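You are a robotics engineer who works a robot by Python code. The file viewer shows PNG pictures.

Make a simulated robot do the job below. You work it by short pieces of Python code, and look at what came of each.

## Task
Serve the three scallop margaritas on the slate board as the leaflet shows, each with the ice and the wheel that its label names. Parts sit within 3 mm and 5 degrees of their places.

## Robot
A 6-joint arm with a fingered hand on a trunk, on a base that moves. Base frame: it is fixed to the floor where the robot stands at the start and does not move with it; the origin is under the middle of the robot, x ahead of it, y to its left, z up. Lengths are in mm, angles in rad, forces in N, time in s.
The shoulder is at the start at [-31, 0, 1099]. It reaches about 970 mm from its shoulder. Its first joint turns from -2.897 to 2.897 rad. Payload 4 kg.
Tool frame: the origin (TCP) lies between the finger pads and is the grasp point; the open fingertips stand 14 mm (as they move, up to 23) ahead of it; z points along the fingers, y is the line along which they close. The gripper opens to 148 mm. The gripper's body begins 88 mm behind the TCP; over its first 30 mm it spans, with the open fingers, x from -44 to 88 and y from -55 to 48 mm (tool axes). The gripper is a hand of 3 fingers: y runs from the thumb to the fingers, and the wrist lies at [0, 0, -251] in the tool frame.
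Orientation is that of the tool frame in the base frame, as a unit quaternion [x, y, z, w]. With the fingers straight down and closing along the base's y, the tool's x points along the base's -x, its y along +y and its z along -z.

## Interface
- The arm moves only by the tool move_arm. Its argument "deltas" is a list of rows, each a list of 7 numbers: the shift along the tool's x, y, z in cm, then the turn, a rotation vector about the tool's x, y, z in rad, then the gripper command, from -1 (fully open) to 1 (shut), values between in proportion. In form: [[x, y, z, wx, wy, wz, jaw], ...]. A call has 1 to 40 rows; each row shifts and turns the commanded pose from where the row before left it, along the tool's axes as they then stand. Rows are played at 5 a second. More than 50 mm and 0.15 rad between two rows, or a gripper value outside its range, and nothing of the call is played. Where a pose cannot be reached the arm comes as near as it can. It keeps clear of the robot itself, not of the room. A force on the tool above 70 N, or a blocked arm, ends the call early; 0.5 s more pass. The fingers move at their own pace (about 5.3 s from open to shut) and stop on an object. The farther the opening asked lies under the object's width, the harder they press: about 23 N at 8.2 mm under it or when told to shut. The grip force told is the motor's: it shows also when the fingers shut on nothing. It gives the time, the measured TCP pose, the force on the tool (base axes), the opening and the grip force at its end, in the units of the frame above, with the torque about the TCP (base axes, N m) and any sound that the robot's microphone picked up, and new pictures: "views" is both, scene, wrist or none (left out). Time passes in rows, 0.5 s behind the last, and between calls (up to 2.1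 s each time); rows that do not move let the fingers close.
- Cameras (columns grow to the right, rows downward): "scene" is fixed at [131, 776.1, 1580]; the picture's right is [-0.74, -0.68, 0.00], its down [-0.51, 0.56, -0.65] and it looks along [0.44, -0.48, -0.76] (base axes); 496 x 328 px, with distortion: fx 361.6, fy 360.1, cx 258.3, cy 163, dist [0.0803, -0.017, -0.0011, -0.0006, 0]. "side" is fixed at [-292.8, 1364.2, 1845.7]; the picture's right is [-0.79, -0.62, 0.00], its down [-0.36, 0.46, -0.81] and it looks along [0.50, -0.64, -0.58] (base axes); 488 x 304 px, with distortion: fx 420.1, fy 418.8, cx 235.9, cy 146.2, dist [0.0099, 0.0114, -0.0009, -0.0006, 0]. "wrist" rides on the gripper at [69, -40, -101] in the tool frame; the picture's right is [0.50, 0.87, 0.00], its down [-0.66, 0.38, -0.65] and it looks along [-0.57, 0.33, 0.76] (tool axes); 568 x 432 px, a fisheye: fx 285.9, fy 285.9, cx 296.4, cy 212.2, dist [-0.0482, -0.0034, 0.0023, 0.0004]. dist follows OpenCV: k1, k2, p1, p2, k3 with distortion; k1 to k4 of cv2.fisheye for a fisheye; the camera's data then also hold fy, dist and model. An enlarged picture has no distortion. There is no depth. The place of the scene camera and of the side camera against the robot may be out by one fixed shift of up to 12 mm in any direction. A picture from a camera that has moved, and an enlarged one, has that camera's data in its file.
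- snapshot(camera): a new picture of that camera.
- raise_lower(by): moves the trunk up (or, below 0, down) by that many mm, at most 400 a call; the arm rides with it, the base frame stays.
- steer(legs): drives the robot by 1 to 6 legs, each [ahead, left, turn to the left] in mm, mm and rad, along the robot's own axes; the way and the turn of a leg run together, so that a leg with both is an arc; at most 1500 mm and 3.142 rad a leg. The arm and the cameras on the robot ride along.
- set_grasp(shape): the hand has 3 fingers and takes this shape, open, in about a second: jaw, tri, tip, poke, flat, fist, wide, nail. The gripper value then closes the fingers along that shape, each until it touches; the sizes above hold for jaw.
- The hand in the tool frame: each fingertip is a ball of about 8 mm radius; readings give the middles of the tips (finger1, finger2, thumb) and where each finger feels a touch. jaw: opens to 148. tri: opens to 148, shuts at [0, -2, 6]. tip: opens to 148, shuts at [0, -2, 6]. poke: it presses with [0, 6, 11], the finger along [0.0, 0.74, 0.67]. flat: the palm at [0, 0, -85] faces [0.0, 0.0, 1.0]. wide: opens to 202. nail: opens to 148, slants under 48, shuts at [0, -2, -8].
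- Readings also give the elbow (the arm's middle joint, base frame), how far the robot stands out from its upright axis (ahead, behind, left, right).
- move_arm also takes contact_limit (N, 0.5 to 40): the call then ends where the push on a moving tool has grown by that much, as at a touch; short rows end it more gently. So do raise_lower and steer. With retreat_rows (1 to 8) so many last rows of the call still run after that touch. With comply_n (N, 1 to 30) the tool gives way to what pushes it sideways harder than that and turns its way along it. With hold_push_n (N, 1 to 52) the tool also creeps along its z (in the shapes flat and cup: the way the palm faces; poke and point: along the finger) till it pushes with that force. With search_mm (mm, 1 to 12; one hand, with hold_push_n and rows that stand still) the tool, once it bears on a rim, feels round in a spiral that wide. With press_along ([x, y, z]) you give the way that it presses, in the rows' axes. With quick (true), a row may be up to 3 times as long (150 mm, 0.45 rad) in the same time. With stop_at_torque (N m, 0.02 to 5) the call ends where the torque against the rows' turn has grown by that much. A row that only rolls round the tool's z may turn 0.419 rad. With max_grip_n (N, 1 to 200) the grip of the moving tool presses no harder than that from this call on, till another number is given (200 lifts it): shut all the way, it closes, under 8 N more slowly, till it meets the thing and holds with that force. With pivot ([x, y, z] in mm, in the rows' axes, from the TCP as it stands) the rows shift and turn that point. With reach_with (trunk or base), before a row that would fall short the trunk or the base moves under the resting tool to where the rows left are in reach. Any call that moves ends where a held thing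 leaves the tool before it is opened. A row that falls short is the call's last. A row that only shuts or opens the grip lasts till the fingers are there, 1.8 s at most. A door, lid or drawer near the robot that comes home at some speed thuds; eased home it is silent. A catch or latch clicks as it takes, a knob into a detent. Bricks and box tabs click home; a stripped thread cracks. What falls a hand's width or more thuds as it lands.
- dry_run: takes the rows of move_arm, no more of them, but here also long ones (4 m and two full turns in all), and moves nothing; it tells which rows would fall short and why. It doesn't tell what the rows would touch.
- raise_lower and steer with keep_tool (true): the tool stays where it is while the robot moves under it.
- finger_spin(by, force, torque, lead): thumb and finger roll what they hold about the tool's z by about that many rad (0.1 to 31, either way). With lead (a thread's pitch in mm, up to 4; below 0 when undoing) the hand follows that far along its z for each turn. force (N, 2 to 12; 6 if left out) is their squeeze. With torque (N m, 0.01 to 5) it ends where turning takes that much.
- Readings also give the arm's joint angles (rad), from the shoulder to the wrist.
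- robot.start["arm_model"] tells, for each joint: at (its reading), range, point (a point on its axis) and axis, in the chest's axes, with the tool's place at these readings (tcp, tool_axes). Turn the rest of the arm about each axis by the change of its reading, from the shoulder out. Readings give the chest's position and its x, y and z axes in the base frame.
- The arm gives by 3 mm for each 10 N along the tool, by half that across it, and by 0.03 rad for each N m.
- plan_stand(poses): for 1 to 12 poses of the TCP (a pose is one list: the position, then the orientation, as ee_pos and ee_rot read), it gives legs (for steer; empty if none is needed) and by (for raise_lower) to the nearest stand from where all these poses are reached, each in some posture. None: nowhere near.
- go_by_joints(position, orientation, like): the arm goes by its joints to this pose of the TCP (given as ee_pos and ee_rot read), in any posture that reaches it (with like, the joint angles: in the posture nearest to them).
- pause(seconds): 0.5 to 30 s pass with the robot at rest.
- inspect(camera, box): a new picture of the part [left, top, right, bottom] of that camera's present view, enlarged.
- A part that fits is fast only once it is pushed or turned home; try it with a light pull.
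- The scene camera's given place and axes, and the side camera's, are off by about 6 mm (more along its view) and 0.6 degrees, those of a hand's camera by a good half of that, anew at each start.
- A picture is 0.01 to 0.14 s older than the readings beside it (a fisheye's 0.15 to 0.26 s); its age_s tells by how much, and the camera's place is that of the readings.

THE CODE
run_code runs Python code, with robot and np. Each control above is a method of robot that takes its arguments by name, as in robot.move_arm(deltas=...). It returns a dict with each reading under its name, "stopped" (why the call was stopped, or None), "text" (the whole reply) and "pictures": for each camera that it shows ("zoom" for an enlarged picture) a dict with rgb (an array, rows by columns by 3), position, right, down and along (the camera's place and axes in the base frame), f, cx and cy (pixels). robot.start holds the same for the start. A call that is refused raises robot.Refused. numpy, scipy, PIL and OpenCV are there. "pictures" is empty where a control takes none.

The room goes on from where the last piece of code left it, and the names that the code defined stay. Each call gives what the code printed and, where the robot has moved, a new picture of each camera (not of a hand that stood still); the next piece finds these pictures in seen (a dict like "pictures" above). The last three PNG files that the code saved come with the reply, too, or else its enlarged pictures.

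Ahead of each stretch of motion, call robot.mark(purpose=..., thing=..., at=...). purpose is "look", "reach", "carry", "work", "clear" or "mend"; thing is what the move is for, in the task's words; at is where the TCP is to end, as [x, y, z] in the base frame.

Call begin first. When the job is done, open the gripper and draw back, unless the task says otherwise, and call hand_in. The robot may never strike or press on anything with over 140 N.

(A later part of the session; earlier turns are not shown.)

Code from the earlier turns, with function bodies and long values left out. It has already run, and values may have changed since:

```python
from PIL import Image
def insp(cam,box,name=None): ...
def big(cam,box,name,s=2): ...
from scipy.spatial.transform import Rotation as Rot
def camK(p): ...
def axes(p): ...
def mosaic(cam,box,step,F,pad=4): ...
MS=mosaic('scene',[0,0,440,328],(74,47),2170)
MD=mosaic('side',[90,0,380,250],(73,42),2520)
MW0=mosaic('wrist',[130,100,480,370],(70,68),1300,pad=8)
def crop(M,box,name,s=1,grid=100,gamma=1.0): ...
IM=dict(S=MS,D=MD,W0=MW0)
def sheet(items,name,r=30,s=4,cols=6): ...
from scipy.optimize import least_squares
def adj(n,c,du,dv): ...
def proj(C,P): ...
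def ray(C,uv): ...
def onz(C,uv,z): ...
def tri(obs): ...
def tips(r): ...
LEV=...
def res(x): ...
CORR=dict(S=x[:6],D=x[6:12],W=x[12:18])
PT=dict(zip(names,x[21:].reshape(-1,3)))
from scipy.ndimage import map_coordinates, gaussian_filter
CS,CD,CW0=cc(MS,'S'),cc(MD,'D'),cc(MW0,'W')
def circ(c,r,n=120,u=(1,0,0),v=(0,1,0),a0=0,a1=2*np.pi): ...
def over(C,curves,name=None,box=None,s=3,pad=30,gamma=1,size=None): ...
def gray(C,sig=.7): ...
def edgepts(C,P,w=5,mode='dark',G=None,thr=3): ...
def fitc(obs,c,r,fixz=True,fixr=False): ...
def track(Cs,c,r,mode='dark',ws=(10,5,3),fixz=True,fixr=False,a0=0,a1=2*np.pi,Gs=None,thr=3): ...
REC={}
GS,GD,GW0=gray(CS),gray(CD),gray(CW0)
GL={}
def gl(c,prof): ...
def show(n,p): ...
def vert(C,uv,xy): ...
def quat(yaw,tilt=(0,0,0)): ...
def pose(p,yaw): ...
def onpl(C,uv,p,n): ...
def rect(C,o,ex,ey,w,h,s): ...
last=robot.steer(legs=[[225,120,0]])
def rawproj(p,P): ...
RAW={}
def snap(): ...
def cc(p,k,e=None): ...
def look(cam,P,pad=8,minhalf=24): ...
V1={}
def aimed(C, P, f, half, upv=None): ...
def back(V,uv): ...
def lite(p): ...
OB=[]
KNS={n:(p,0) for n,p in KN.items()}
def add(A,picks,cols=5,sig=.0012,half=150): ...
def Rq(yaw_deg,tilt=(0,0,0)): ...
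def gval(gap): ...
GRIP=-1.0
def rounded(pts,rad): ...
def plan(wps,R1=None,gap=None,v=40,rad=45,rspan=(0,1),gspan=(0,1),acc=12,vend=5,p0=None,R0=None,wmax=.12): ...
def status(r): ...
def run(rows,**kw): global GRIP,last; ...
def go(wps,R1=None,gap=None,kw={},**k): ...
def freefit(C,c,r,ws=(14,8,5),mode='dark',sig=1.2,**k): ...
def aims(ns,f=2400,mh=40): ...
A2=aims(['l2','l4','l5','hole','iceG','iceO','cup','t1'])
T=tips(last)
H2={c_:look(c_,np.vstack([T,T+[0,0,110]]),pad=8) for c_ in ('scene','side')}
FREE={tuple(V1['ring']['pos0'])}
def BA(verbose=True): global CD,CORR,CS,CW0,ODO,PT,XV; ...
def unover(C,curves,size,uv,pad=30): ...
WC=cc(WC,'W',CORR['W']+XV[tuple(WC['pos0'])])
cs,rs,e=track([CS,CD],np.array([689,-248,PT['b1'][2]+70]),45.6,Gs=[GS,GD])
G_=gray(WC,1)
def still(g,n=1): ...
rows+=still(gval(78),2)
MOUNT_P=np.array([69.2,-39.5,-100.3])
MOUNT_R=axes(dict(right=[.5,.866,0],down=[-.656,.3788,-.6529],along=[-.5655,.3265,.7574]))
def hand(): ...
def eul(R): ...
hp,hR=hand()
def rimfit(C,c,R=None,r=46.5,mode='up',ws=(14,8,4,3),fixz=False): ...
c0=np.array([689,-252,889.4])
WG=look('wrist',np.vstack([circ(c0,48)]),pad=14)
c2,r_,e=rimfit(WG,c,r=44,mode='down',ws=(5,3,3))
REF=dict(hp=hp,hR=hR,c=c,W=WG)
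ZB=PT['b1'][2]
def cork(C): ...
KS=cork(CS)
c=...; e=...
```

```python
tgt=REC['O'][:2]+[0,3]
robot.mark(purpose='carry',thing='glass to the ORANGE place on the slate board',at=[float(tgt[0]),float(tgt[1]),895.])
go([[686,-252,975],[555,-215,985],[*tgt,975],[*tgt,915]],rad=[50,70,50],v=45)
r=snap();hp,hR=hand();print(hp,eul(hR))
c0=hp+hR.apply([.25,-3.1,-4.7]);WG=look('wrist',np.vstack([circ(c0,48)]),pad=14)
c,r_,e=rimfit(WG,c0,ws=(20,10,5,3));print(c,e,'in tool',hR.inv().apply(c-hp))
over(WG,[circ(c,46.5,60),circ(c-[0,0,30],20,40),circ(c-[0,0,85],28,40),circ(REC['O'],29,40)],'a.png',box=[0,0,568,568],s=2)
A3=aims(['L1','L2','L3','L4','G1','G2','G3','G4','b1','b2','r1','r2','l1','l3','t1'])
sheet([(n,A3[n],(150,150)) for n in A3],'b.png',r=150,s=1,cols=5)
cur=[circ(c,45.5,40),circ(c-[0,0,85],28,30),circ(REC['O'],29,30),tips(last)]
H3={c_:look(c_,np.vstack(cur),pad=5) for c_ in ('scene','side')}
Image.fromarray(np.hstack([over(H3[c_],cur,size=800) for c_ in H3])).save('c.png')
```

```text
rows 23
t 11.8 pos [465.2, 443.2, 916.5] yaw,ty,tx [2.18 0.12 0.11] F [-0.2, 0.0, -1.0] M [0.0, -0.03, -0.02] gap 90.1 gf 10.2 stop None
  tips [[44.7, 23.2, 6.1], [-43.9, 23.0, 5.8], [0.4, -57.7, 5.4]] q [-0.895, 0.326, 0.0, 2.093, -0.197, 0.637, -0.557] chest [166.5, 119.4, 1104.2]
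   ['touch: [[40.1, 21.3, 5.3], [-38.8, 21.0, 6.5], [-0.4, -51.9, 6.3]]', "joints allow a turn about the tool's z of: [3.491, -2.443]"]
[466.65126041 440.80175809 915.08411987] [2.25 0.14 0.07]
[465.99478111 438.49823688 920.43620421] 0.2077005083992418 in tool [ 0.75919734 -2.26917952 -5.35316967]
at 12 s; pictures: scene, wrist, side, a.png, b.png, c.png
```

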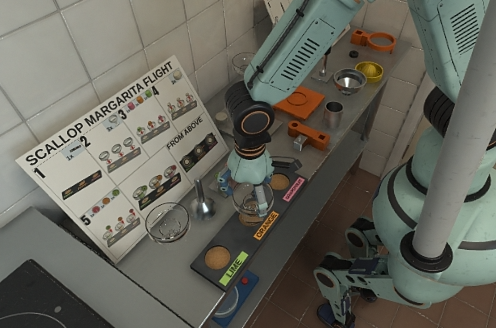

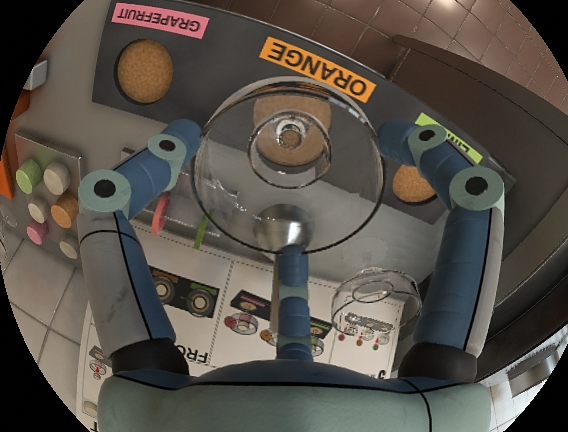

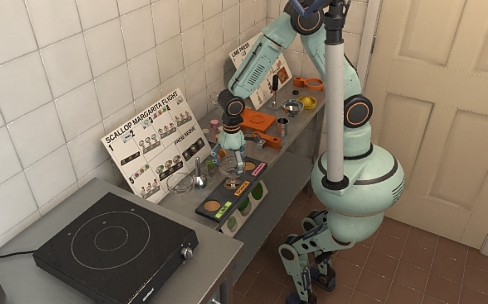

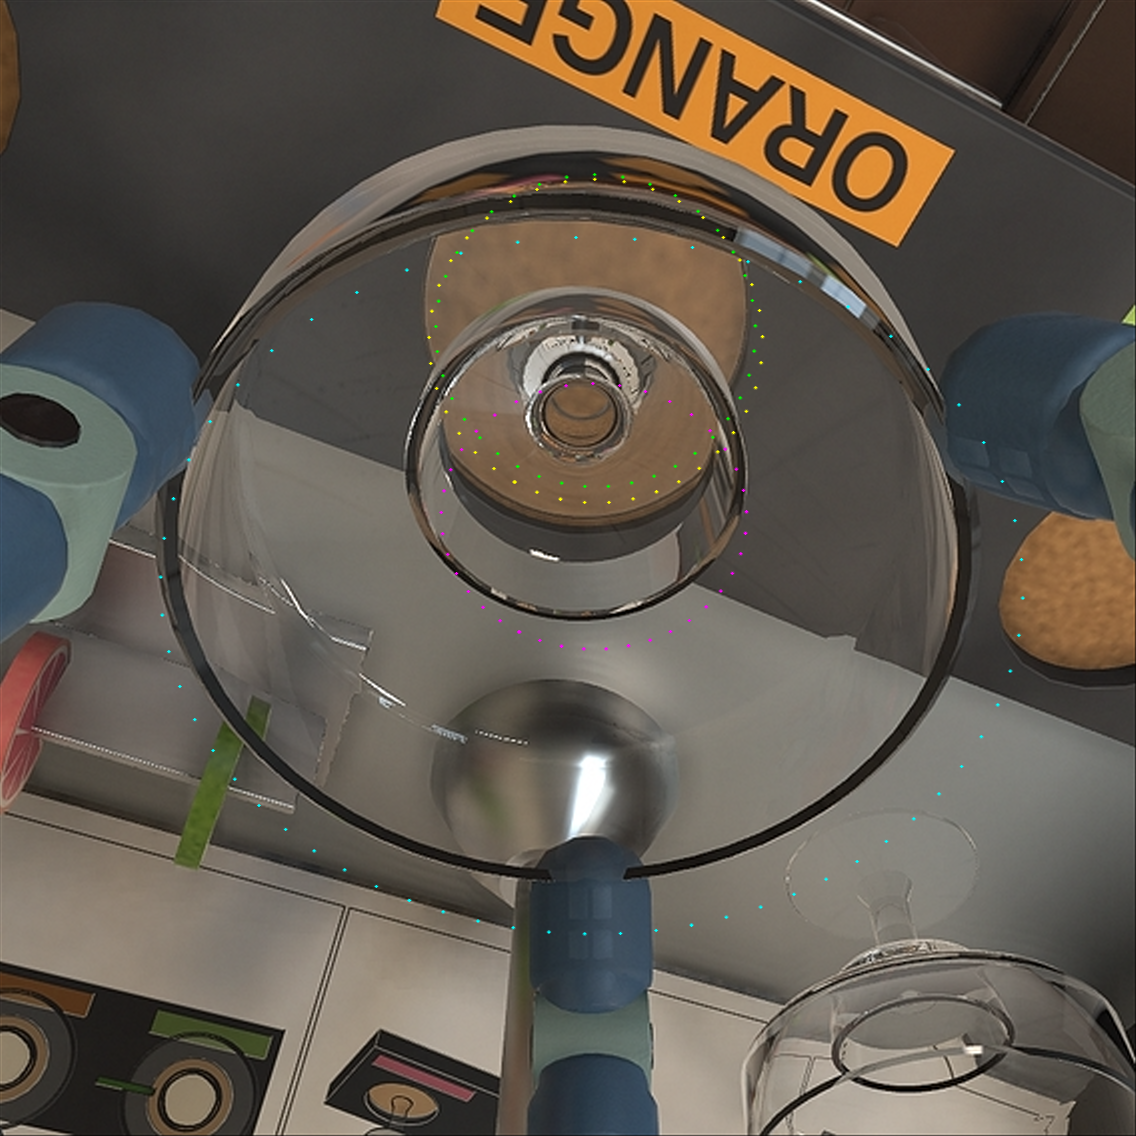

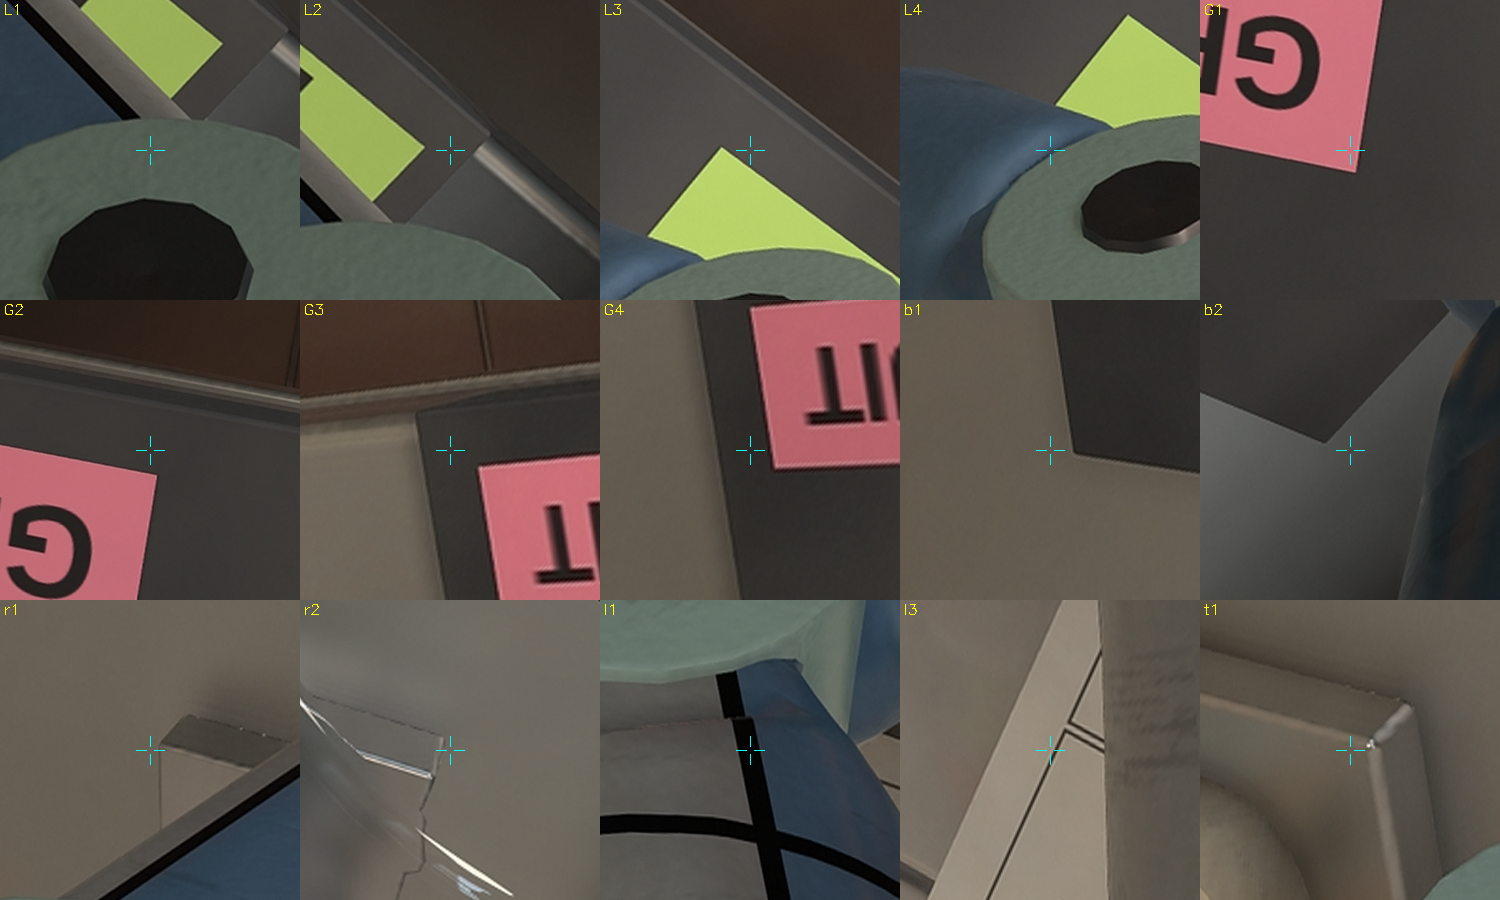

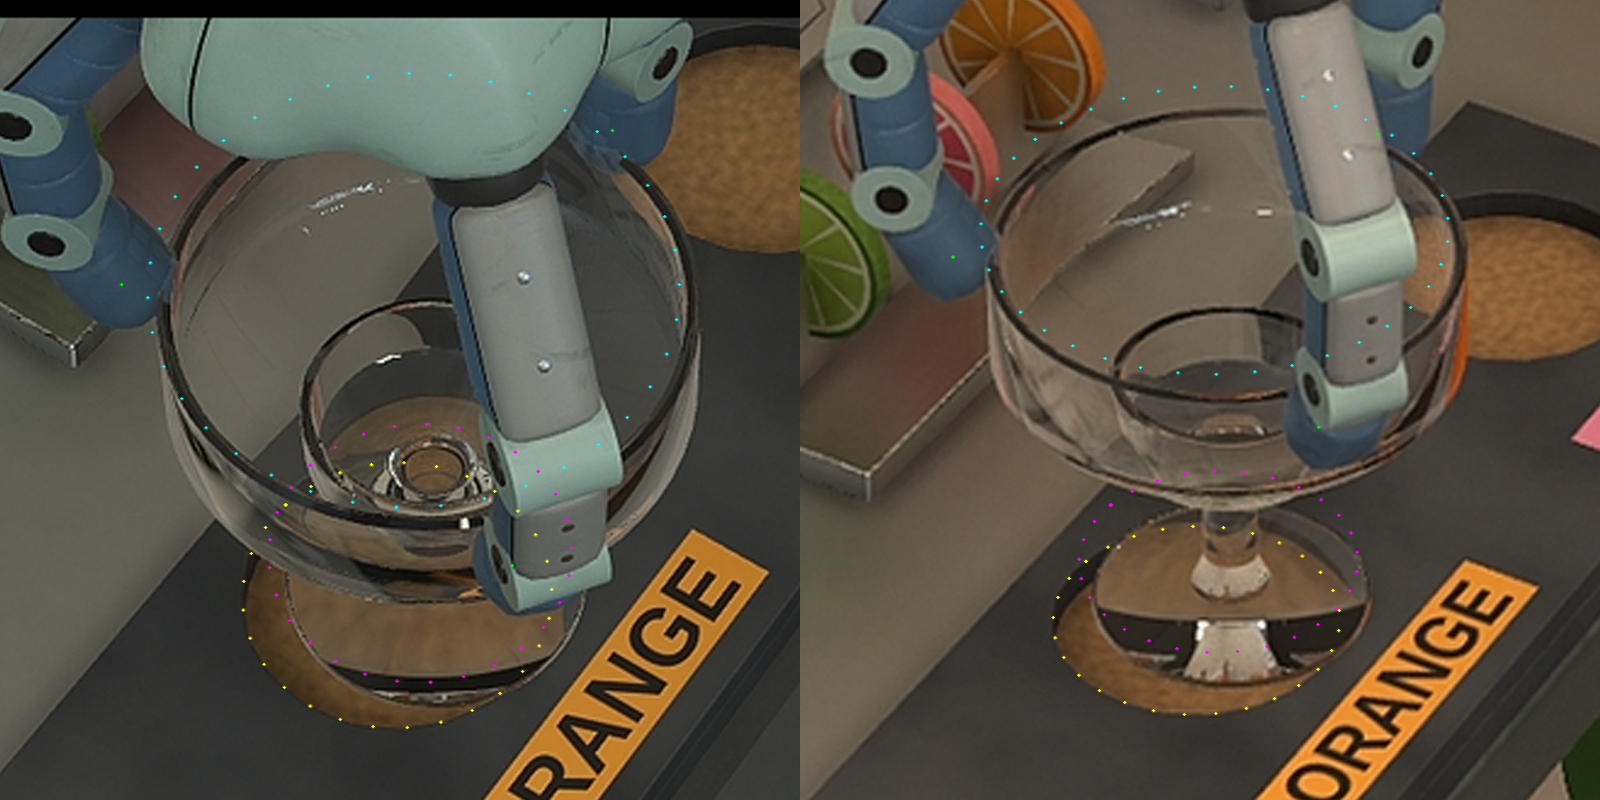

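```python
add(A3,dict(L2=(424,147),L3=(721,148),G1=(1356,172),G2=(157,475),G3=(479,467),G4=(775,469),b1=(1073,455),b2=(1325,443),r1=(161,744),l3=(1067,726),t1=(1372,744)))
BA()
ZB=PT['b1'][2]
def recs():
  for n,uv in [('L',(1262,1541)),('O',(1460,1296)),('G',(1628,1086))]:
    c=onz(CS,uv,ZB);a=np.arctan2(*(CS['position']-c)[[1,0]])
    c1,r1,e=track([CS],c,29.05,'down',(6,4,3),fixr=True,Gs=[KS],a0=a-1.3,a1=a+1.3);print(n,c1.round(2));REC[n]=c1
recs()
def upd(C): return cc(C,C['k'],CORR[C['k']]+(XV.get(tuple(C['pos0']),0) if C['k']=='W' else 0))
WG=upd(WG);HS,HD=upd(H3['scene']),upd(H3['side'])
pts=np.array([(158,540),(978,530),(550,882),(575,193),(260,770),(900,745)])/2
c,_,e=fitc([(WG,pts)],np.array([465,436,914.]),46.5,False,True);print(c,e)
c,r_,e=rimfit(WG,c,ws=(6,4,3));print(c,e,'in tool',hR.inv().apply(c-hp))
cr,rr,e=track([HS,HD],c,45.5,ws=(8,5,3));print('scene rim',cr,rr,e)
fS=unover(H3['scene'],cur,800,[(284,590),(310,655),(370,695),(430,706),(500,692),(560,652),(586,600)])
fD=unover(H3['side'],cur,800,[(291,600),(330,659),(420,686),(520,662),(569,590),(545,540)])
f,rf,e=fitc([(HS,fS),(HD,fD)],c-[0,0,85],28);print('foot',f,rf,e)
fW=np.array([(425,320),(746,310),(437,240),(739,255),(432,365),(738,362)])/2
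print('footW',fitc([(WG,fW)],c-[0,0,84],28))
over(WG,[circ(c,46.5,60),circ(c-[0,0,30],20,40),circ(f,28,40),circ(REC['O'],29,40)],'a.png',box=[0,0,568,568],s=2)
```

```text
cost 35.6 n 113 bad [('TW2', 'W', 2.7)]
W [-0.2987  2.959  -3.1329  0.0058 -0.0074 -0.0012] sd [0.819  0.6916 0.7495 0.002  0.0014 0.0012] odo [ 1.3943  0.4766 -0.001 ] [0.751  1.3197 0.0018] ptsd [0.78 0.88 1.05]
  view [ 322. -131. 1148.] [-0.2018 -0.1093  0.3242  0.001  -0.0005 -0.0001]
  view [ 399.  398. 1016.] [ 0.125   0.2812 -0.4904 -0.0005 -0.     -0.0001]
  view [ 552.  -10. 1147.] [ 2.023  -5.9283 -2.6058  0.0012 -0.0046 -0.0029]
  view [ 553.  -10. 1147.] [ 0.2274 -0.304   0.0892  0.0002  0.0002 -0.    ]
  view [ 624. -290. 1041.] [-0.1615  0.2173  0.001  -0.0004 -0.0002  0.0001]
b1 [533.8 266.9 817.7] [ 1.9 -1.2 -1.8]
b3 [386.  608.9 817.5] [ 2.4 -1.3 -1.9]
t1 [613.5 254.3 809.7] [ 1.6 -1.5 -1.8]
iceG [669.8 170.8 838.1] [ 1.4 -1.4 -1.6]
l2 [729.9 -79.7 810.8] [ 1.2 -1.8 -0.9]
l5 [ 783.3 -488.5  804.1] [ 2.5 -6.1 -2.5]
r1 [579.  308.3 806. ] [ 1.7 -1.9 -1.9]
post [ 750.    26.  1065.9] [ 0.5 -0.2 -0.6]
L [454.13 568.27 817.65]
O [472.02 439.57 817.65]
G [489.88 310.9  817.65]
[466.44605227 435.05914657 913.83332446] 0.054641183193645304
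[466.41100665 435.19772078 913.4520694 ] 0.14425450267155782 in tool [ 0.45591473 -5.59238184  1.62602335]
scene rim [464.80173217 437.4341816  913.4520694 ] 45.295679002677254 0.3180247550855242
foot [463.77782847 438.19474546 828.4520694 ] 27.668021339487957 0.4436406170321412
footW (array([464.34242672, 434.43648065, 829.4520694 ]), np.float64(27.81304627500025), np.float64(0.09015000919449889))
at 12 s; pictures: a.png
```

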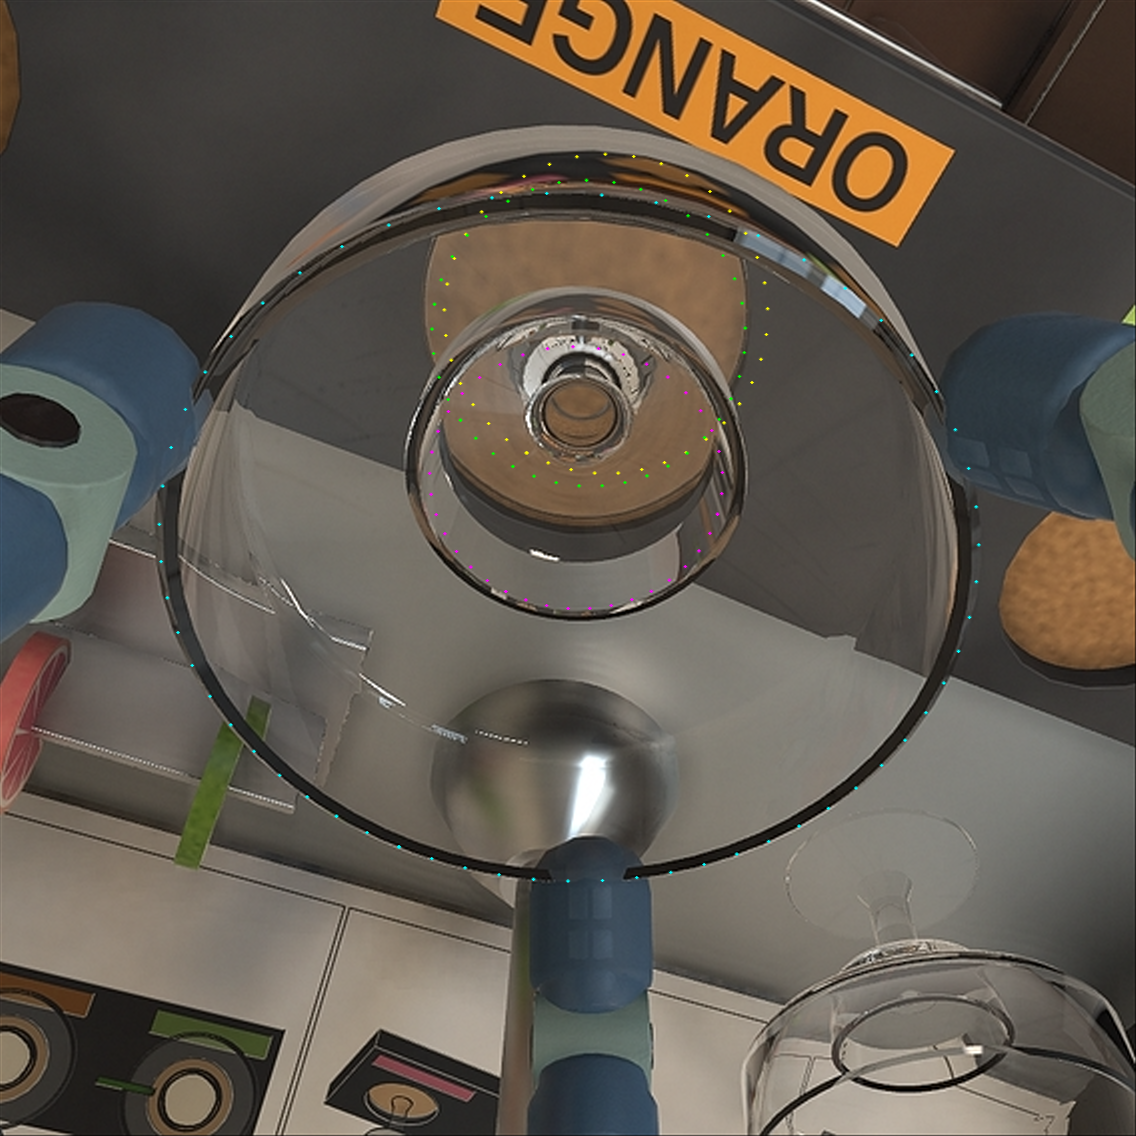

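```python
def rel(ds,g=None,R=None):
    R=R or Rot.from_quat(last['ee_rot']);return [[*map(float,R.inv().apply(d)/10),0,0,0,float(GRIP if g is None else g)] for d in np.array(ds,float)]
run(rel([[3.6,1.8,-1],[3.6,1.6,-1.5],[0,0,-3],[0,0,-3],[0,0,-3],[0,0,-2],[0,0,-2],[0,0,-1.5]]),contact_limit=2.5)
r=snap();hp,hR=hand();print(hp,eul(hR))
c0=np.r_[REC['O'][:2],ZB-5+86];WG=look('wrist',np.vstack([circ(c0,48)]),pad=14)
over(WG,[circ(c0,46.5,60),circ(REC['O'],29,40)],'a.png',box=[0,0,568,568],s=2)
cur=[circ(c0,45.5,40),circ(REC['O'],29,30),tips(last)]
H3={c_:look(c_,np.vstack(cur),pad=5) for c_ in ('scene','side')}
Image.fromarray(np.hstack([over(H3[c_],cur,size=800) for c_ in H3])).save('c.png')
```

```text
t 13.8 pos [473.3, 446.3, 904.9] yaw,ty,tx [2.18 0.12 0.11] F [0.8, -0.3, 0.4] M [-0.04, 0.01, 0.0] gap 89.4 gf 10.4 stop stopped in row 8: the force on the tool changed by as much as was asked; the commanded pose now lies on the row's line, as far along as the tool got
  tips [[44.7, 23.2, 6.1], [-43.9, 23.0, 5.8], [0.4, -57.7, 5.4]] q [-0.887, 0.363, 0.0, 2.073, -0.201, 0.618, -0.562] chest [166.3, 119.3, 1104.1]
   ['touch: [[39.6, 21.9, 6.2], [-39.2, 20.1, 6.5], [0.6, -51.1, 6.5]]', "joints allow a turn about the tool's z of: [3.491, -2.443]", "stopped in row 8: the force on the tool changed by as much as was asked; the commanded pose now lies on the row's line, as far along as the tool got"]
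[474.55393087 445.91770922 904.87567137] [2.09 0.15 0.07]
at 14 s; pictures: scene, wrist, side, a.png, c.png
```

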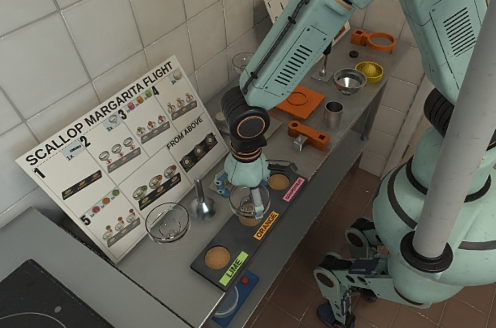

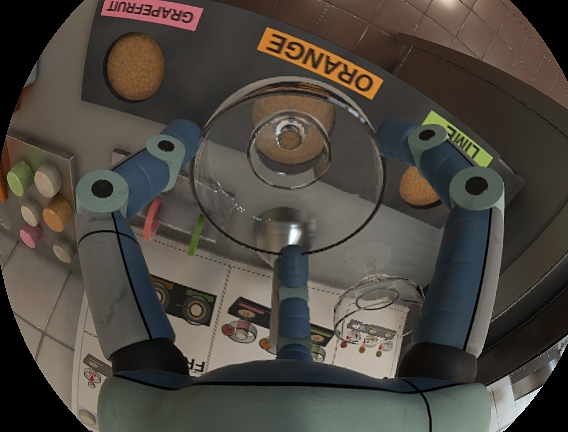

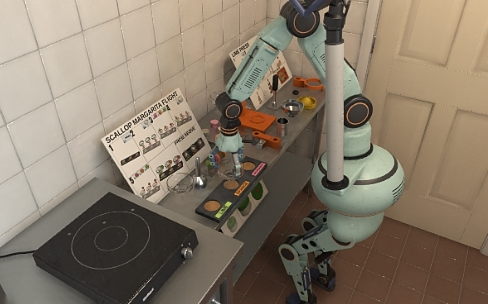

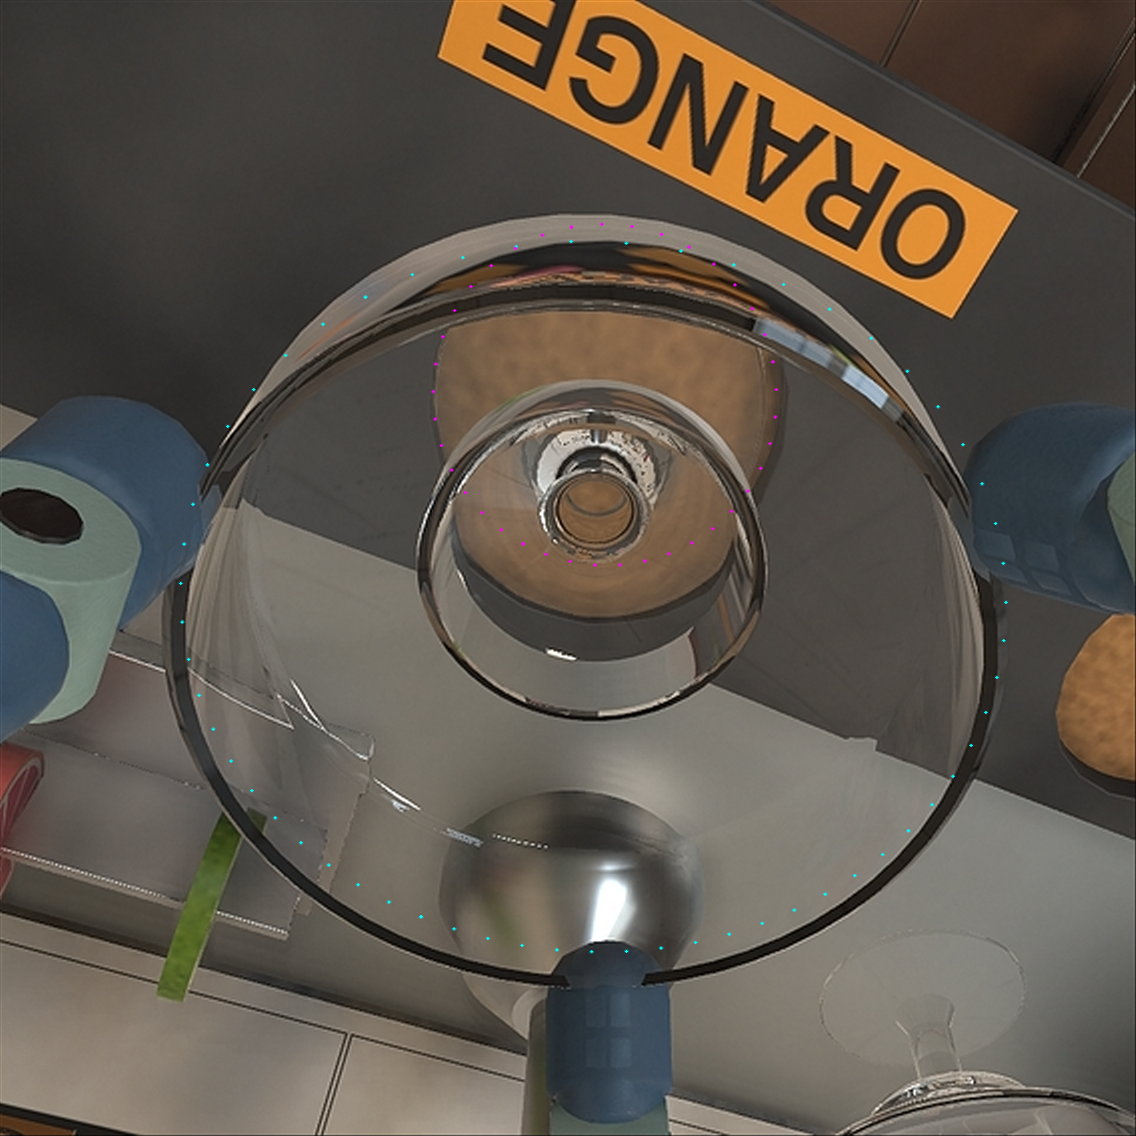

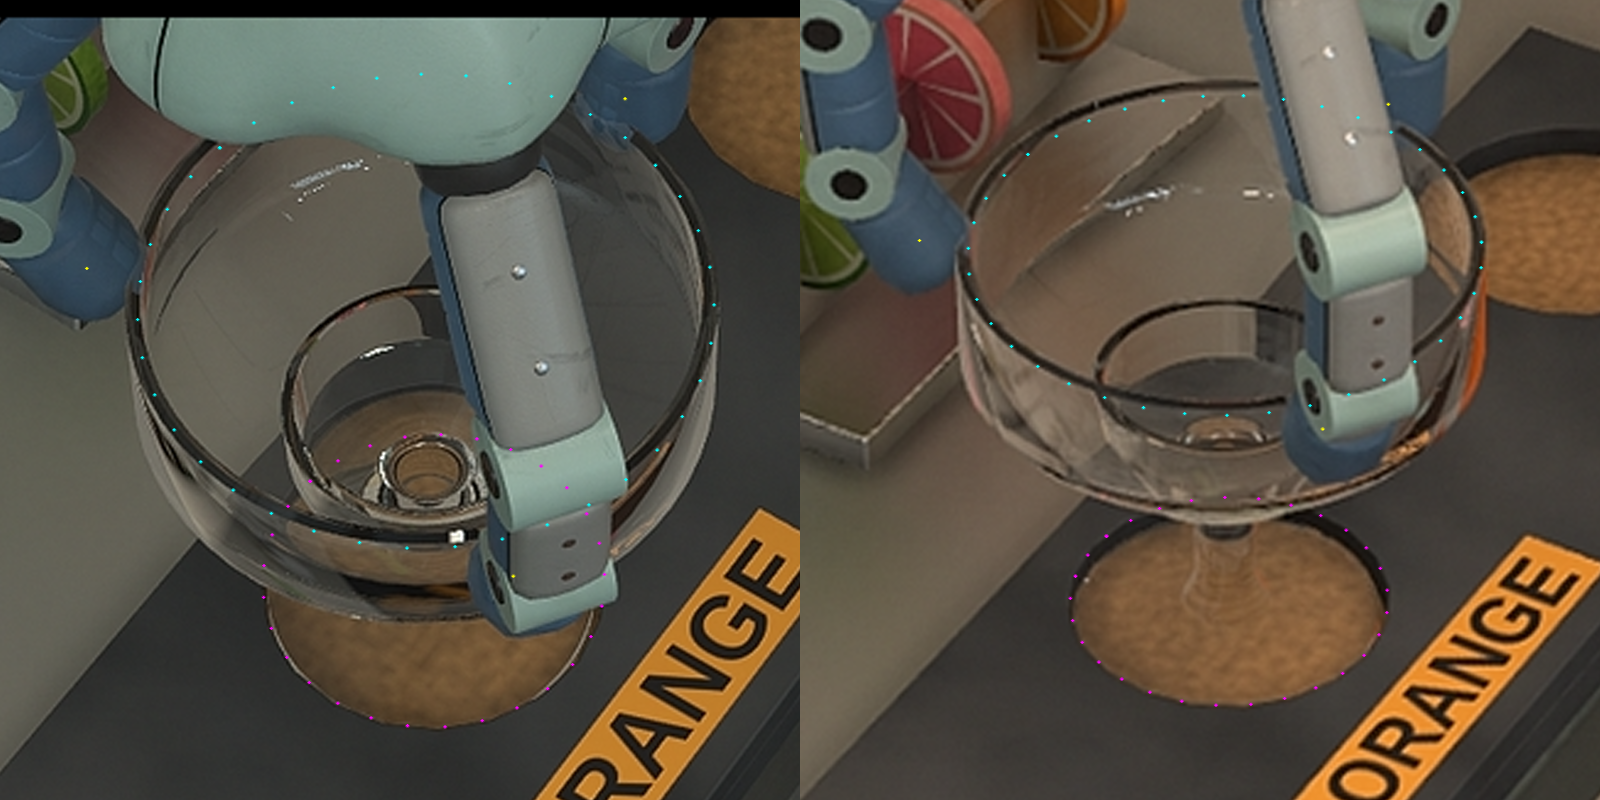

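```python
for n in 'LOG':
    c=REC[n];a=np.arctan2(*(CS['position']-c)[[1,0]])+np.pi
    pts=edgepts(CS,circ(c-[0,0,5],29.05,80,a0=a-.8,a1=a+.8),5,'abs',KS)
    zs=np.arange(2,9,.1);er=[np.median(np.linalg.norm(onz(CS,pts,ZB-z)[:,:2]-c[:2],axis=1))-29.05 for z in zs];print(n,'depth',zs[np.argmin(np.abs(er))])
c,r_,e=rimfit(cc(REF['W'],'W'),REF['c'],ws=(8,5,3));print('ref on table',c,e,REF['hR'].inv().apply(c-REF['hp']))
pts=np.array([(165,640),(1002,630),(560,986),(600,284),(270,868),(920,850)])/2
c,_,e=fitc([(WG,pts)],c0,46.5,False,True)
c,r_,e=rimfit(WG,c,ws=(6,4,3));print('now',c,e,hR.inv().apply(c-hp))
for z in (900,902,904): print(track([H3['scene'],H3['side']],np.r_[c[:2],z],45.4,ws=(8,5,3)))
for n,g in GL.items():
    for z in (887.7,889.7):
        cs,rs,e=track([CS,CD],np.r_[g[:2],z],45.5,Gs=[GS,GD]);print(n,cs.round(1),round(rs,2))
fA=np.array([(1077,1430),(1001,1498),(1050,1480),(965,1490),(943,1468),(1072,1452)])
print('footA',fitc([(CS,fA)],np.array([568,600,ZB-16+1]),28))
```

```text
L depth 7.500000000000005
O depth 7.300000000000004
G depth 6.900000000000004
ref on table [ 689.60908171 -255.95979022  891.62589092] 0.16397522802057551 [ 0.23086601 -3.74861334 -5.82375833]
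now [474.47938654 439.91844583 903.27885085] 0.1668199950992033 [ 0.28897886 -5.99466683  1.58965869]
(array([473.06793511, 439.41812795, 900.        ]), np.float64(45.59773555812146), np.float64(0.2197081816564932))
(array([471.59724757, 441.04600416, 902.        ]), np.float64(45.44004046634065), np.float64(0.3097567328656936))
(array([470.06303442, 443.18584223, 904.        ]), np.float64(45.40624043608631), np.float64(0.311579107595783))
A [569.2 601.1 887.7] 45.67
A [567.7 602.3 889.7] 45.58
B [856.2  42.3 887.7] 45.66
B [854.   44.5 889.7] 45.54
C [ 691.1 -253.2  887.7] 45.96
C [ 689.4 -250.1  889.7] 45.84
footA (array([566.81770269, 600.72820988, 802.65480063]), np.float64(27.33487180137631), np.float64(0.09375046121541253))
at 14 s; pictures: none, as the robot has not moved
```

```python
run(rel([[0,0,-1.3],[0,0,-1.2],[0,0,-1]]),contact_limit=4)
r=snap();hp,hR=hand();print(hp,eul(hR))
WG=look('wrist',np.vstack([circ(c0,48)]),pad=14)
c,r_,e=rimfit(WG,hp+hR.apply([.3,-6,1.6]),ws=(12,6,4,3));print('now',c,e,hR.inv().apply(c-hp))
cur=[circ(c0,45.5,40),circ(REC['O'],29,30),tips(last)]
H3={c_:look(c_,np.vstack(cur),pad=5) for c_ in ('scene','side')}
for z in (898,900,902): print(track([H3['scene'],H3['side']],np.r_[c[:2],z],45.4,ws=(8,5,3)))
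Image.fromarray(np.hstack([over(H3[c_],cur,size=800) for c_ in H3])).save('c.png')
```

```text
t 14.9 pos [473.3, 446.1, 904.8] yaw,ty,tx [2.18 0.12 0.11] F [-0.6, 0.5, 0.5] M [0.0, 0.02, 0.01] gap 89.4 gf 10.4 stop stopped in row 3: the force on the tool changed by as much as was asked; the commanded pose now lies on the row's line, as far along as the tool got
  tips [[44.7, 23.2, 6.1], [-43.9, 23.0, 5.8], [0.4, -57.7, 5.4]] q [-0.885, 0.363, 0.0, 2.073, -0.201, 0.616, -0.564] chest [166.3, 119.3, 1104.1]
   ['touch: [[40.5, 21.3, 6.2], [-39.4, 20.1, 5.9], [0.3, -51.4, 6.4]]', "joints allow a turn about the tool's z of: [3.491, -2.443]", "stopped in row 3: the force on the tool changed by as much as was asked; the commanded pose now lies on the row's line, as far along as the tool got"]
[474.54013306 445.67673016 904.79117626] [2.11 0.15 0.09]
now [474.53731961 439.68647728 903.29671617] 0.17588477993945162 [ 0.21983928 -5.98849553  1.4853082 ]
(array([474.53490487, 437.41251147, 898.        ]), np.float64(45.637886621690576), np.float64(0.4661700667007338))
(array([473.06704131, 439.20780516, 900.        ]), np.float64(45.54209002525027), np.float64(0.2362342992204347))
(array([471.67007008, 440.81720477, 902.        ]), np.float64(45.46476038980329), np.float64(0.31343612380612385))
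at 15 s; pictures: scene, wrist, side, c.png
```

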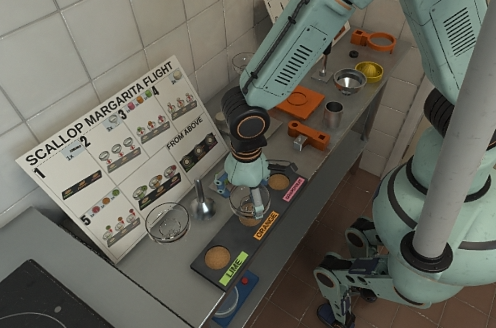

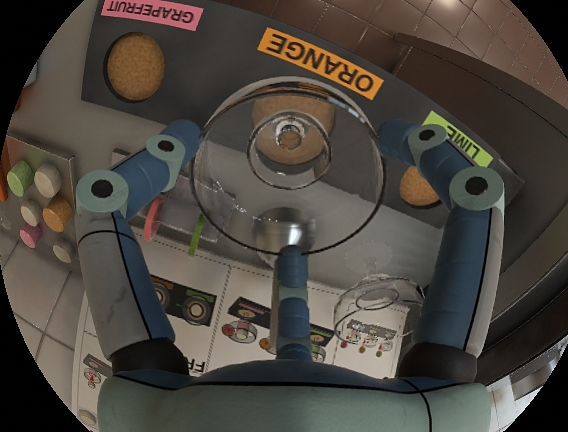

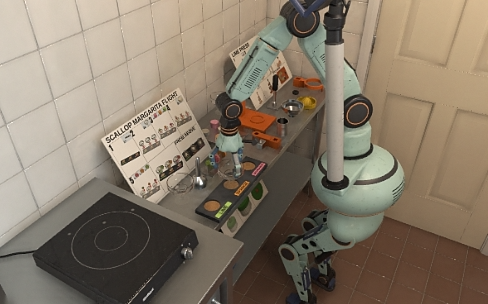

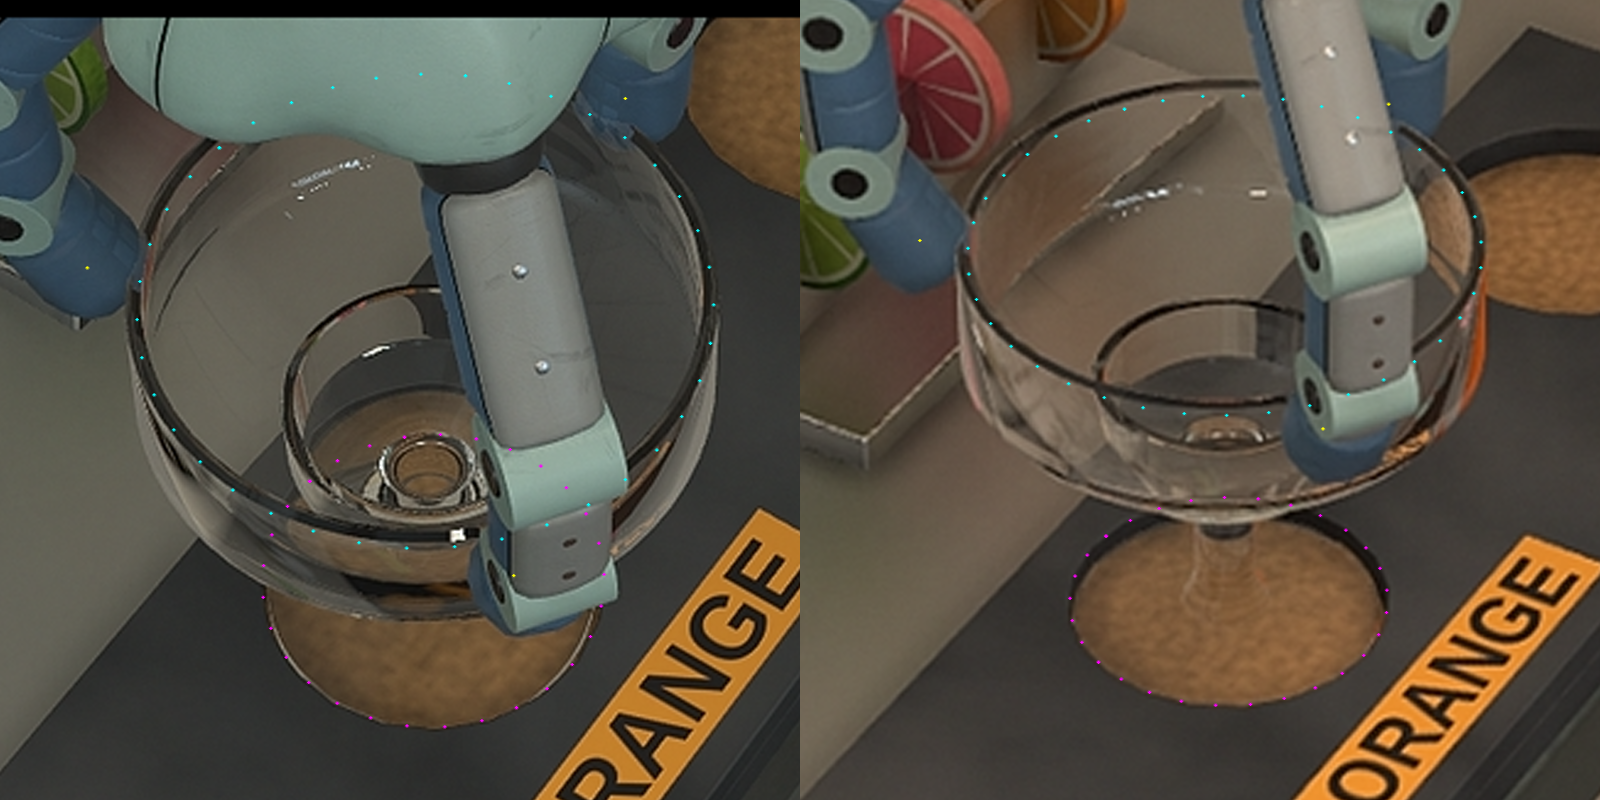

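```python
robot.mark(purpose='clear',thing='glass on the ORANGE place',at=[473.,446.,960.])
run(still(gval(112),1))
GA=np.array([567.9,602.0,890]);RA=Rq(-40);pA=GA-RA.apply([0,-2.5,0]);pA[2]=879
robot.mark(purpose='reach',thing='glass by the margarita leaflet',at=pA.tolist())
p=np.array(last['ee_pos'])
rows,_=plan([[p[0],p[1],968],[pA[0],pA[1],968],pA],RA,gap=114,rad=38,rspan=(.1,.75),vend=3,R0=Rq(2.15))
run(rows+still(gval(78),1),max_grip_n=14)
r=snap();hp,hR=hand();print(hp,eul(hR))
WG=look('wrist',np.vstack([circ(GA,48)]),pad=14)
c,r_,e=rimfit(WG,GA,ws=(22,12,6,4,3));print('now',c,e,hR.inv().apply(c-hp))
over(WG,[circ(c,46.5,60),circ(c-[0,0,87],28,40)],'a.png',box=[0,0,568,568],s=1.5)
cur=[circ(np.r_[REC['O'][:2],901],45.5,40),circ(REC['O'],29,30)]
H3={c_:look(c_,np.vstack(cur),pad=5) for c_ in ('scene','side')}
Image.fromarray(np.hstack([over(H3[c_],cur,size=700) for c_ in H3])).save('c.png')
```

```text
t 16.1 pos [473.5, 446.0, 904.5] yaw,ty,tx [2.18 0.12 0.11] F [-0.9, 0.1, 0.1] M [0.01, 0.01, 0.0] gap 112.5 gf 0.0 stop None
  tips [[55.9, 32.3, 5.9], [-55.4, 32.0, 5.6], [-0.8, -63.6, 5.9]] q [-0.885, 0.363, 0.0, 2.075, -0.202, 0.614, -0.562] chest [166.4, 119.3, 1104.1]
   ['mean force: [-0.4, 0.07, 0.41]', "joints allow a turn about the tool's z of: [3.491, -2.443]"]
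t 20.0 pos [570.8, 603.7, 878.3] yaw,ty,tx [-40.24   0.    -0.  ] F [0.0, -0.1, -0.5] M [-0.01, -0.03, 0.0] gap 89.1 gf 14.2 stop None
  tips [[45.8, 25.9, 5.9], [-43.3, 24.2, 6.2], [-0.1, -56.2, 5.9]] q [-0.923, 0.789, 0.0, 1.333, -0.157, 0.93, 0.145] chest [166.4, 119.3, 1104.1]
   ['touch: [[40.3, 21.8, 5.8], [-39.2, 21.3, 5.6], [0.1, -49.9, 5.3]]', "joints allow a turn about the tool's z of: [2.793, -3.142]"]
[571.42216165 602.7387793  879.15180131] [-40.23  -0.16  -0.13]
now [567.56187636 599.77069984 891.34881394] 0.10784047055133783 [  0.98656726  -4.758286   -12.20097597]
at 20 s; pictures: scene, wrist, side, a.png, c.png
```

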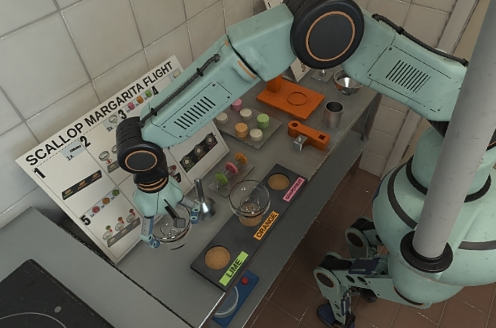

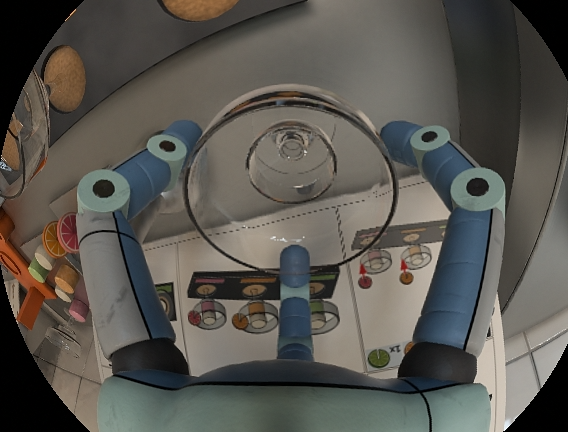

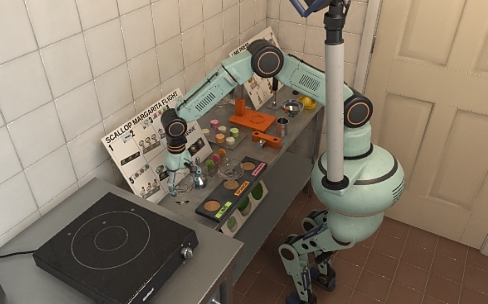

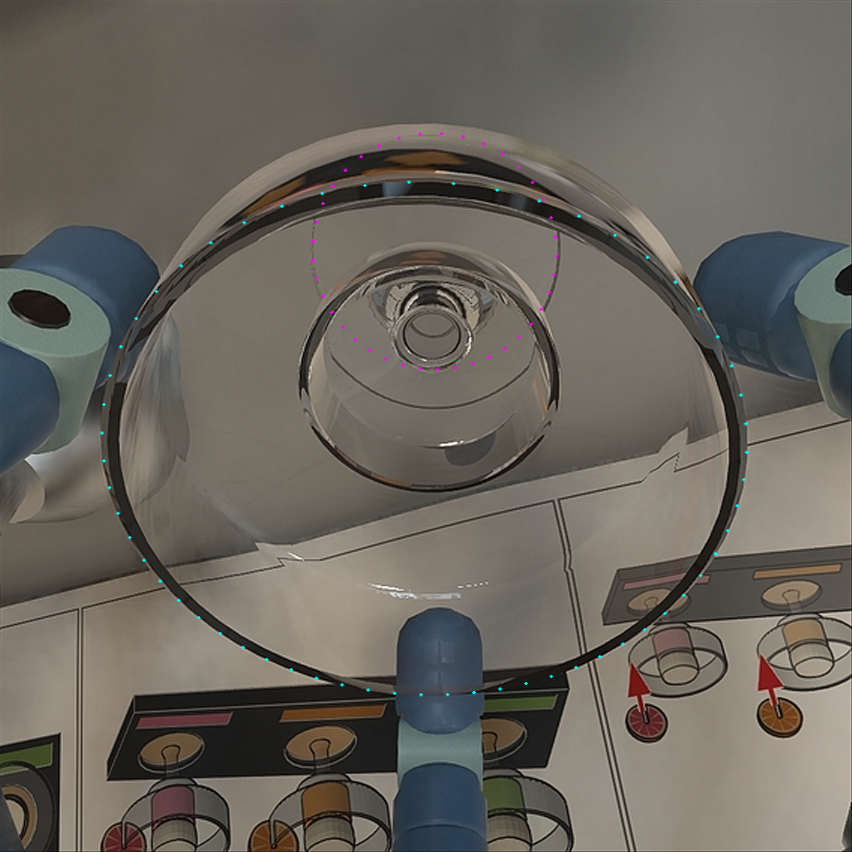

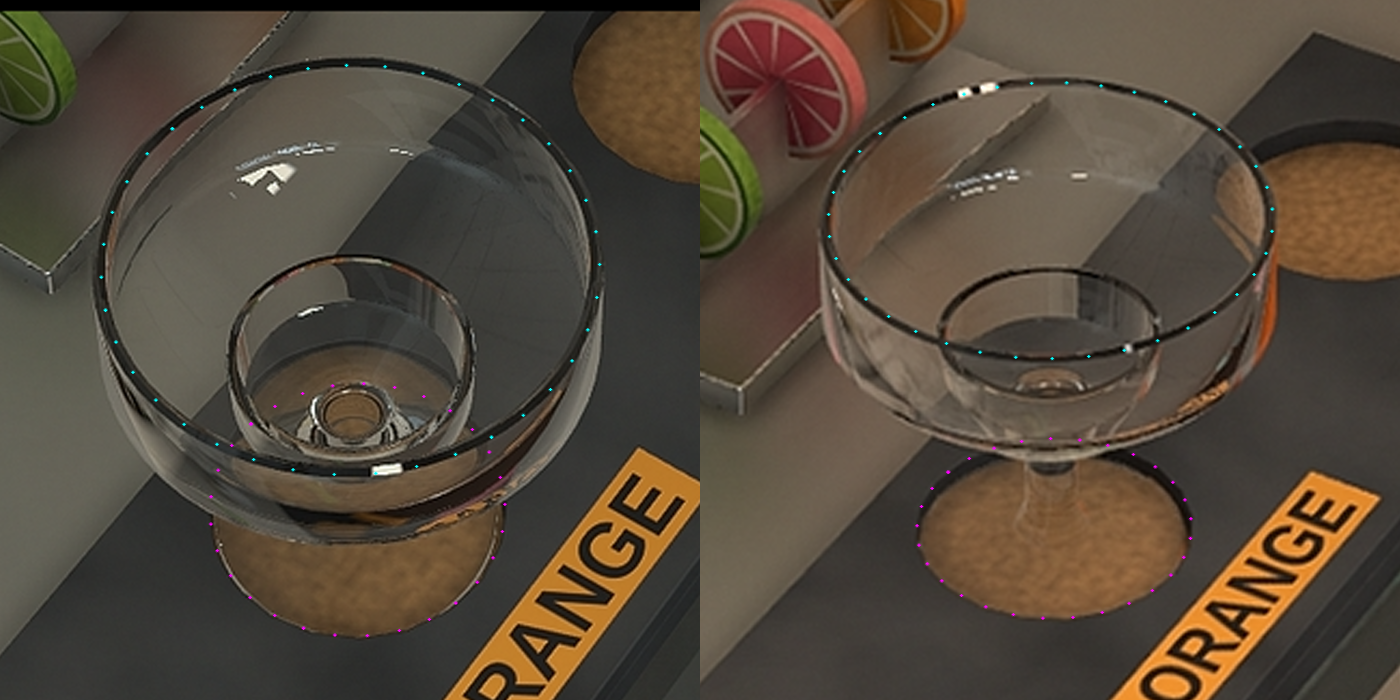

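```python
tgt=REC['L']-RA.apply([.8,-5.3,0])
robot.mark(purpose='carry',thing='glass to the LIME place on the slate board',at=[float(tgt[0]),float(tgt[1]),891.])
p=(np.array(last['ee_pos'])+hp)/2
go([[p[0],p[1],928],[tgt[0],tgt[1],928],[tgt[0],tgt[1],908]],RA,rad=35,acc=8,vend=3,p0=p,R0=RA)
def measure_glass(n,guess,gz=(0,3,6,9)):
    global hp,hR,WG,H3,cur
    snap();hp,hR=hand();print(hp.round(1),eul(hR))
    c0=hp+hR.apply(guess);WG=look('wrist',np.vstack([circ(c0,48)]),pad=14);best=None;G=gray(WG,1)
    for dz in gz:
        c,r_,e=rimfit(WG,c0-[0,0,dz],ws=(14,8,4,3));pts=edgepts(WG,circ(c,46.5,160),2,'up',G,6)
        k=(abs(np.linalg.norm(onz(WG,pts,c[2])[:,:2]-c[:2],axis=1)-46.5)<.3).sum()
        if best is None or k>best[0]: best=(k,c,e)
    k,c,e=best;print('rim by wrist',c.round(2),k,round(e,2),'in tool',hR.inv().apply(c-hp).round(2))
    over(WG,[circ(c,46.5,60),circ(c-[0,0,87],28,40),circ(REC[n],29,40)],'a.png',box=[0,0,568,568],s=2)
    cur=[circ(c-[0,0,2],45.5,40),circ(c-[0,0,89],28,30),circ(REC[n],29,30)]
    H3={c_:look(c_,np.vstack(cur),pad=5) for c_ in ('scene','side')}
    for dz in (1,2,3): print('rim by scene',track([H3['scene'],H3['side']],c-[0,0,dz],45.5,ws=(9,5,3)))
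    Image.fromarray(np.hstack([over(H3[c_],cur,size=800) for c_ in H3])).save('c.png');print('recess',REC[n].round(2));return c
c=measure_glass('L',[1,-5,-12.2])
```

```text
rows 9
t 22.1 pos [455.7, 574.6, 906.8] yaw,ty,tx [-40.24  -0.07  -0.15] F [-1.2, 0.9, -1.2] M [-0.02, 0.02, -0.03] gap 88.7 gf 14.0 stop None
  tips [[45.8, 25.9, 5.9], [-43.3, 24.2, 6.2], [0.0, -54.9, 6.8]] q [-1.07, 0.562, 0.0, 1.723, -0.195, 0.792, 0.335] chest [166.5, 119.5, 1104.1]
   ['touch: [[39.6, 22.4, 5.8], [-38.9, 20.8, 5.8], [-0.2, -49.5, 5.6]]', "joints allow a turn about the tool's z of: [2.618, -3.316]"]
[456.2 573.7 908.1] [-40.23  -0.28  -0.13]
rim by wrist [452.35 570.63 920.36] 106 0.16 in tool [  0.9   -4.85 -12.25]
rim by scene (array([452.49883108, 570.26421561, 919.35782442]), np.float64(45.3629720446927), np.float64(0.3170687969604842))
rim by scene (array([453.31968277, 569.46476754, 918.35782442]), np.float64(45.41139936238632), np.float64(0.21861284423398786))
rim by scene (array([453.99937983, 568.81787097, 917.35782442]), np.float64(45.535402511304895), np.float64(0.23604426286671654))
recess [454.13 568.27 817.65]
at 22 s; pictures: scene, wrist, side, a.png, c.png
```

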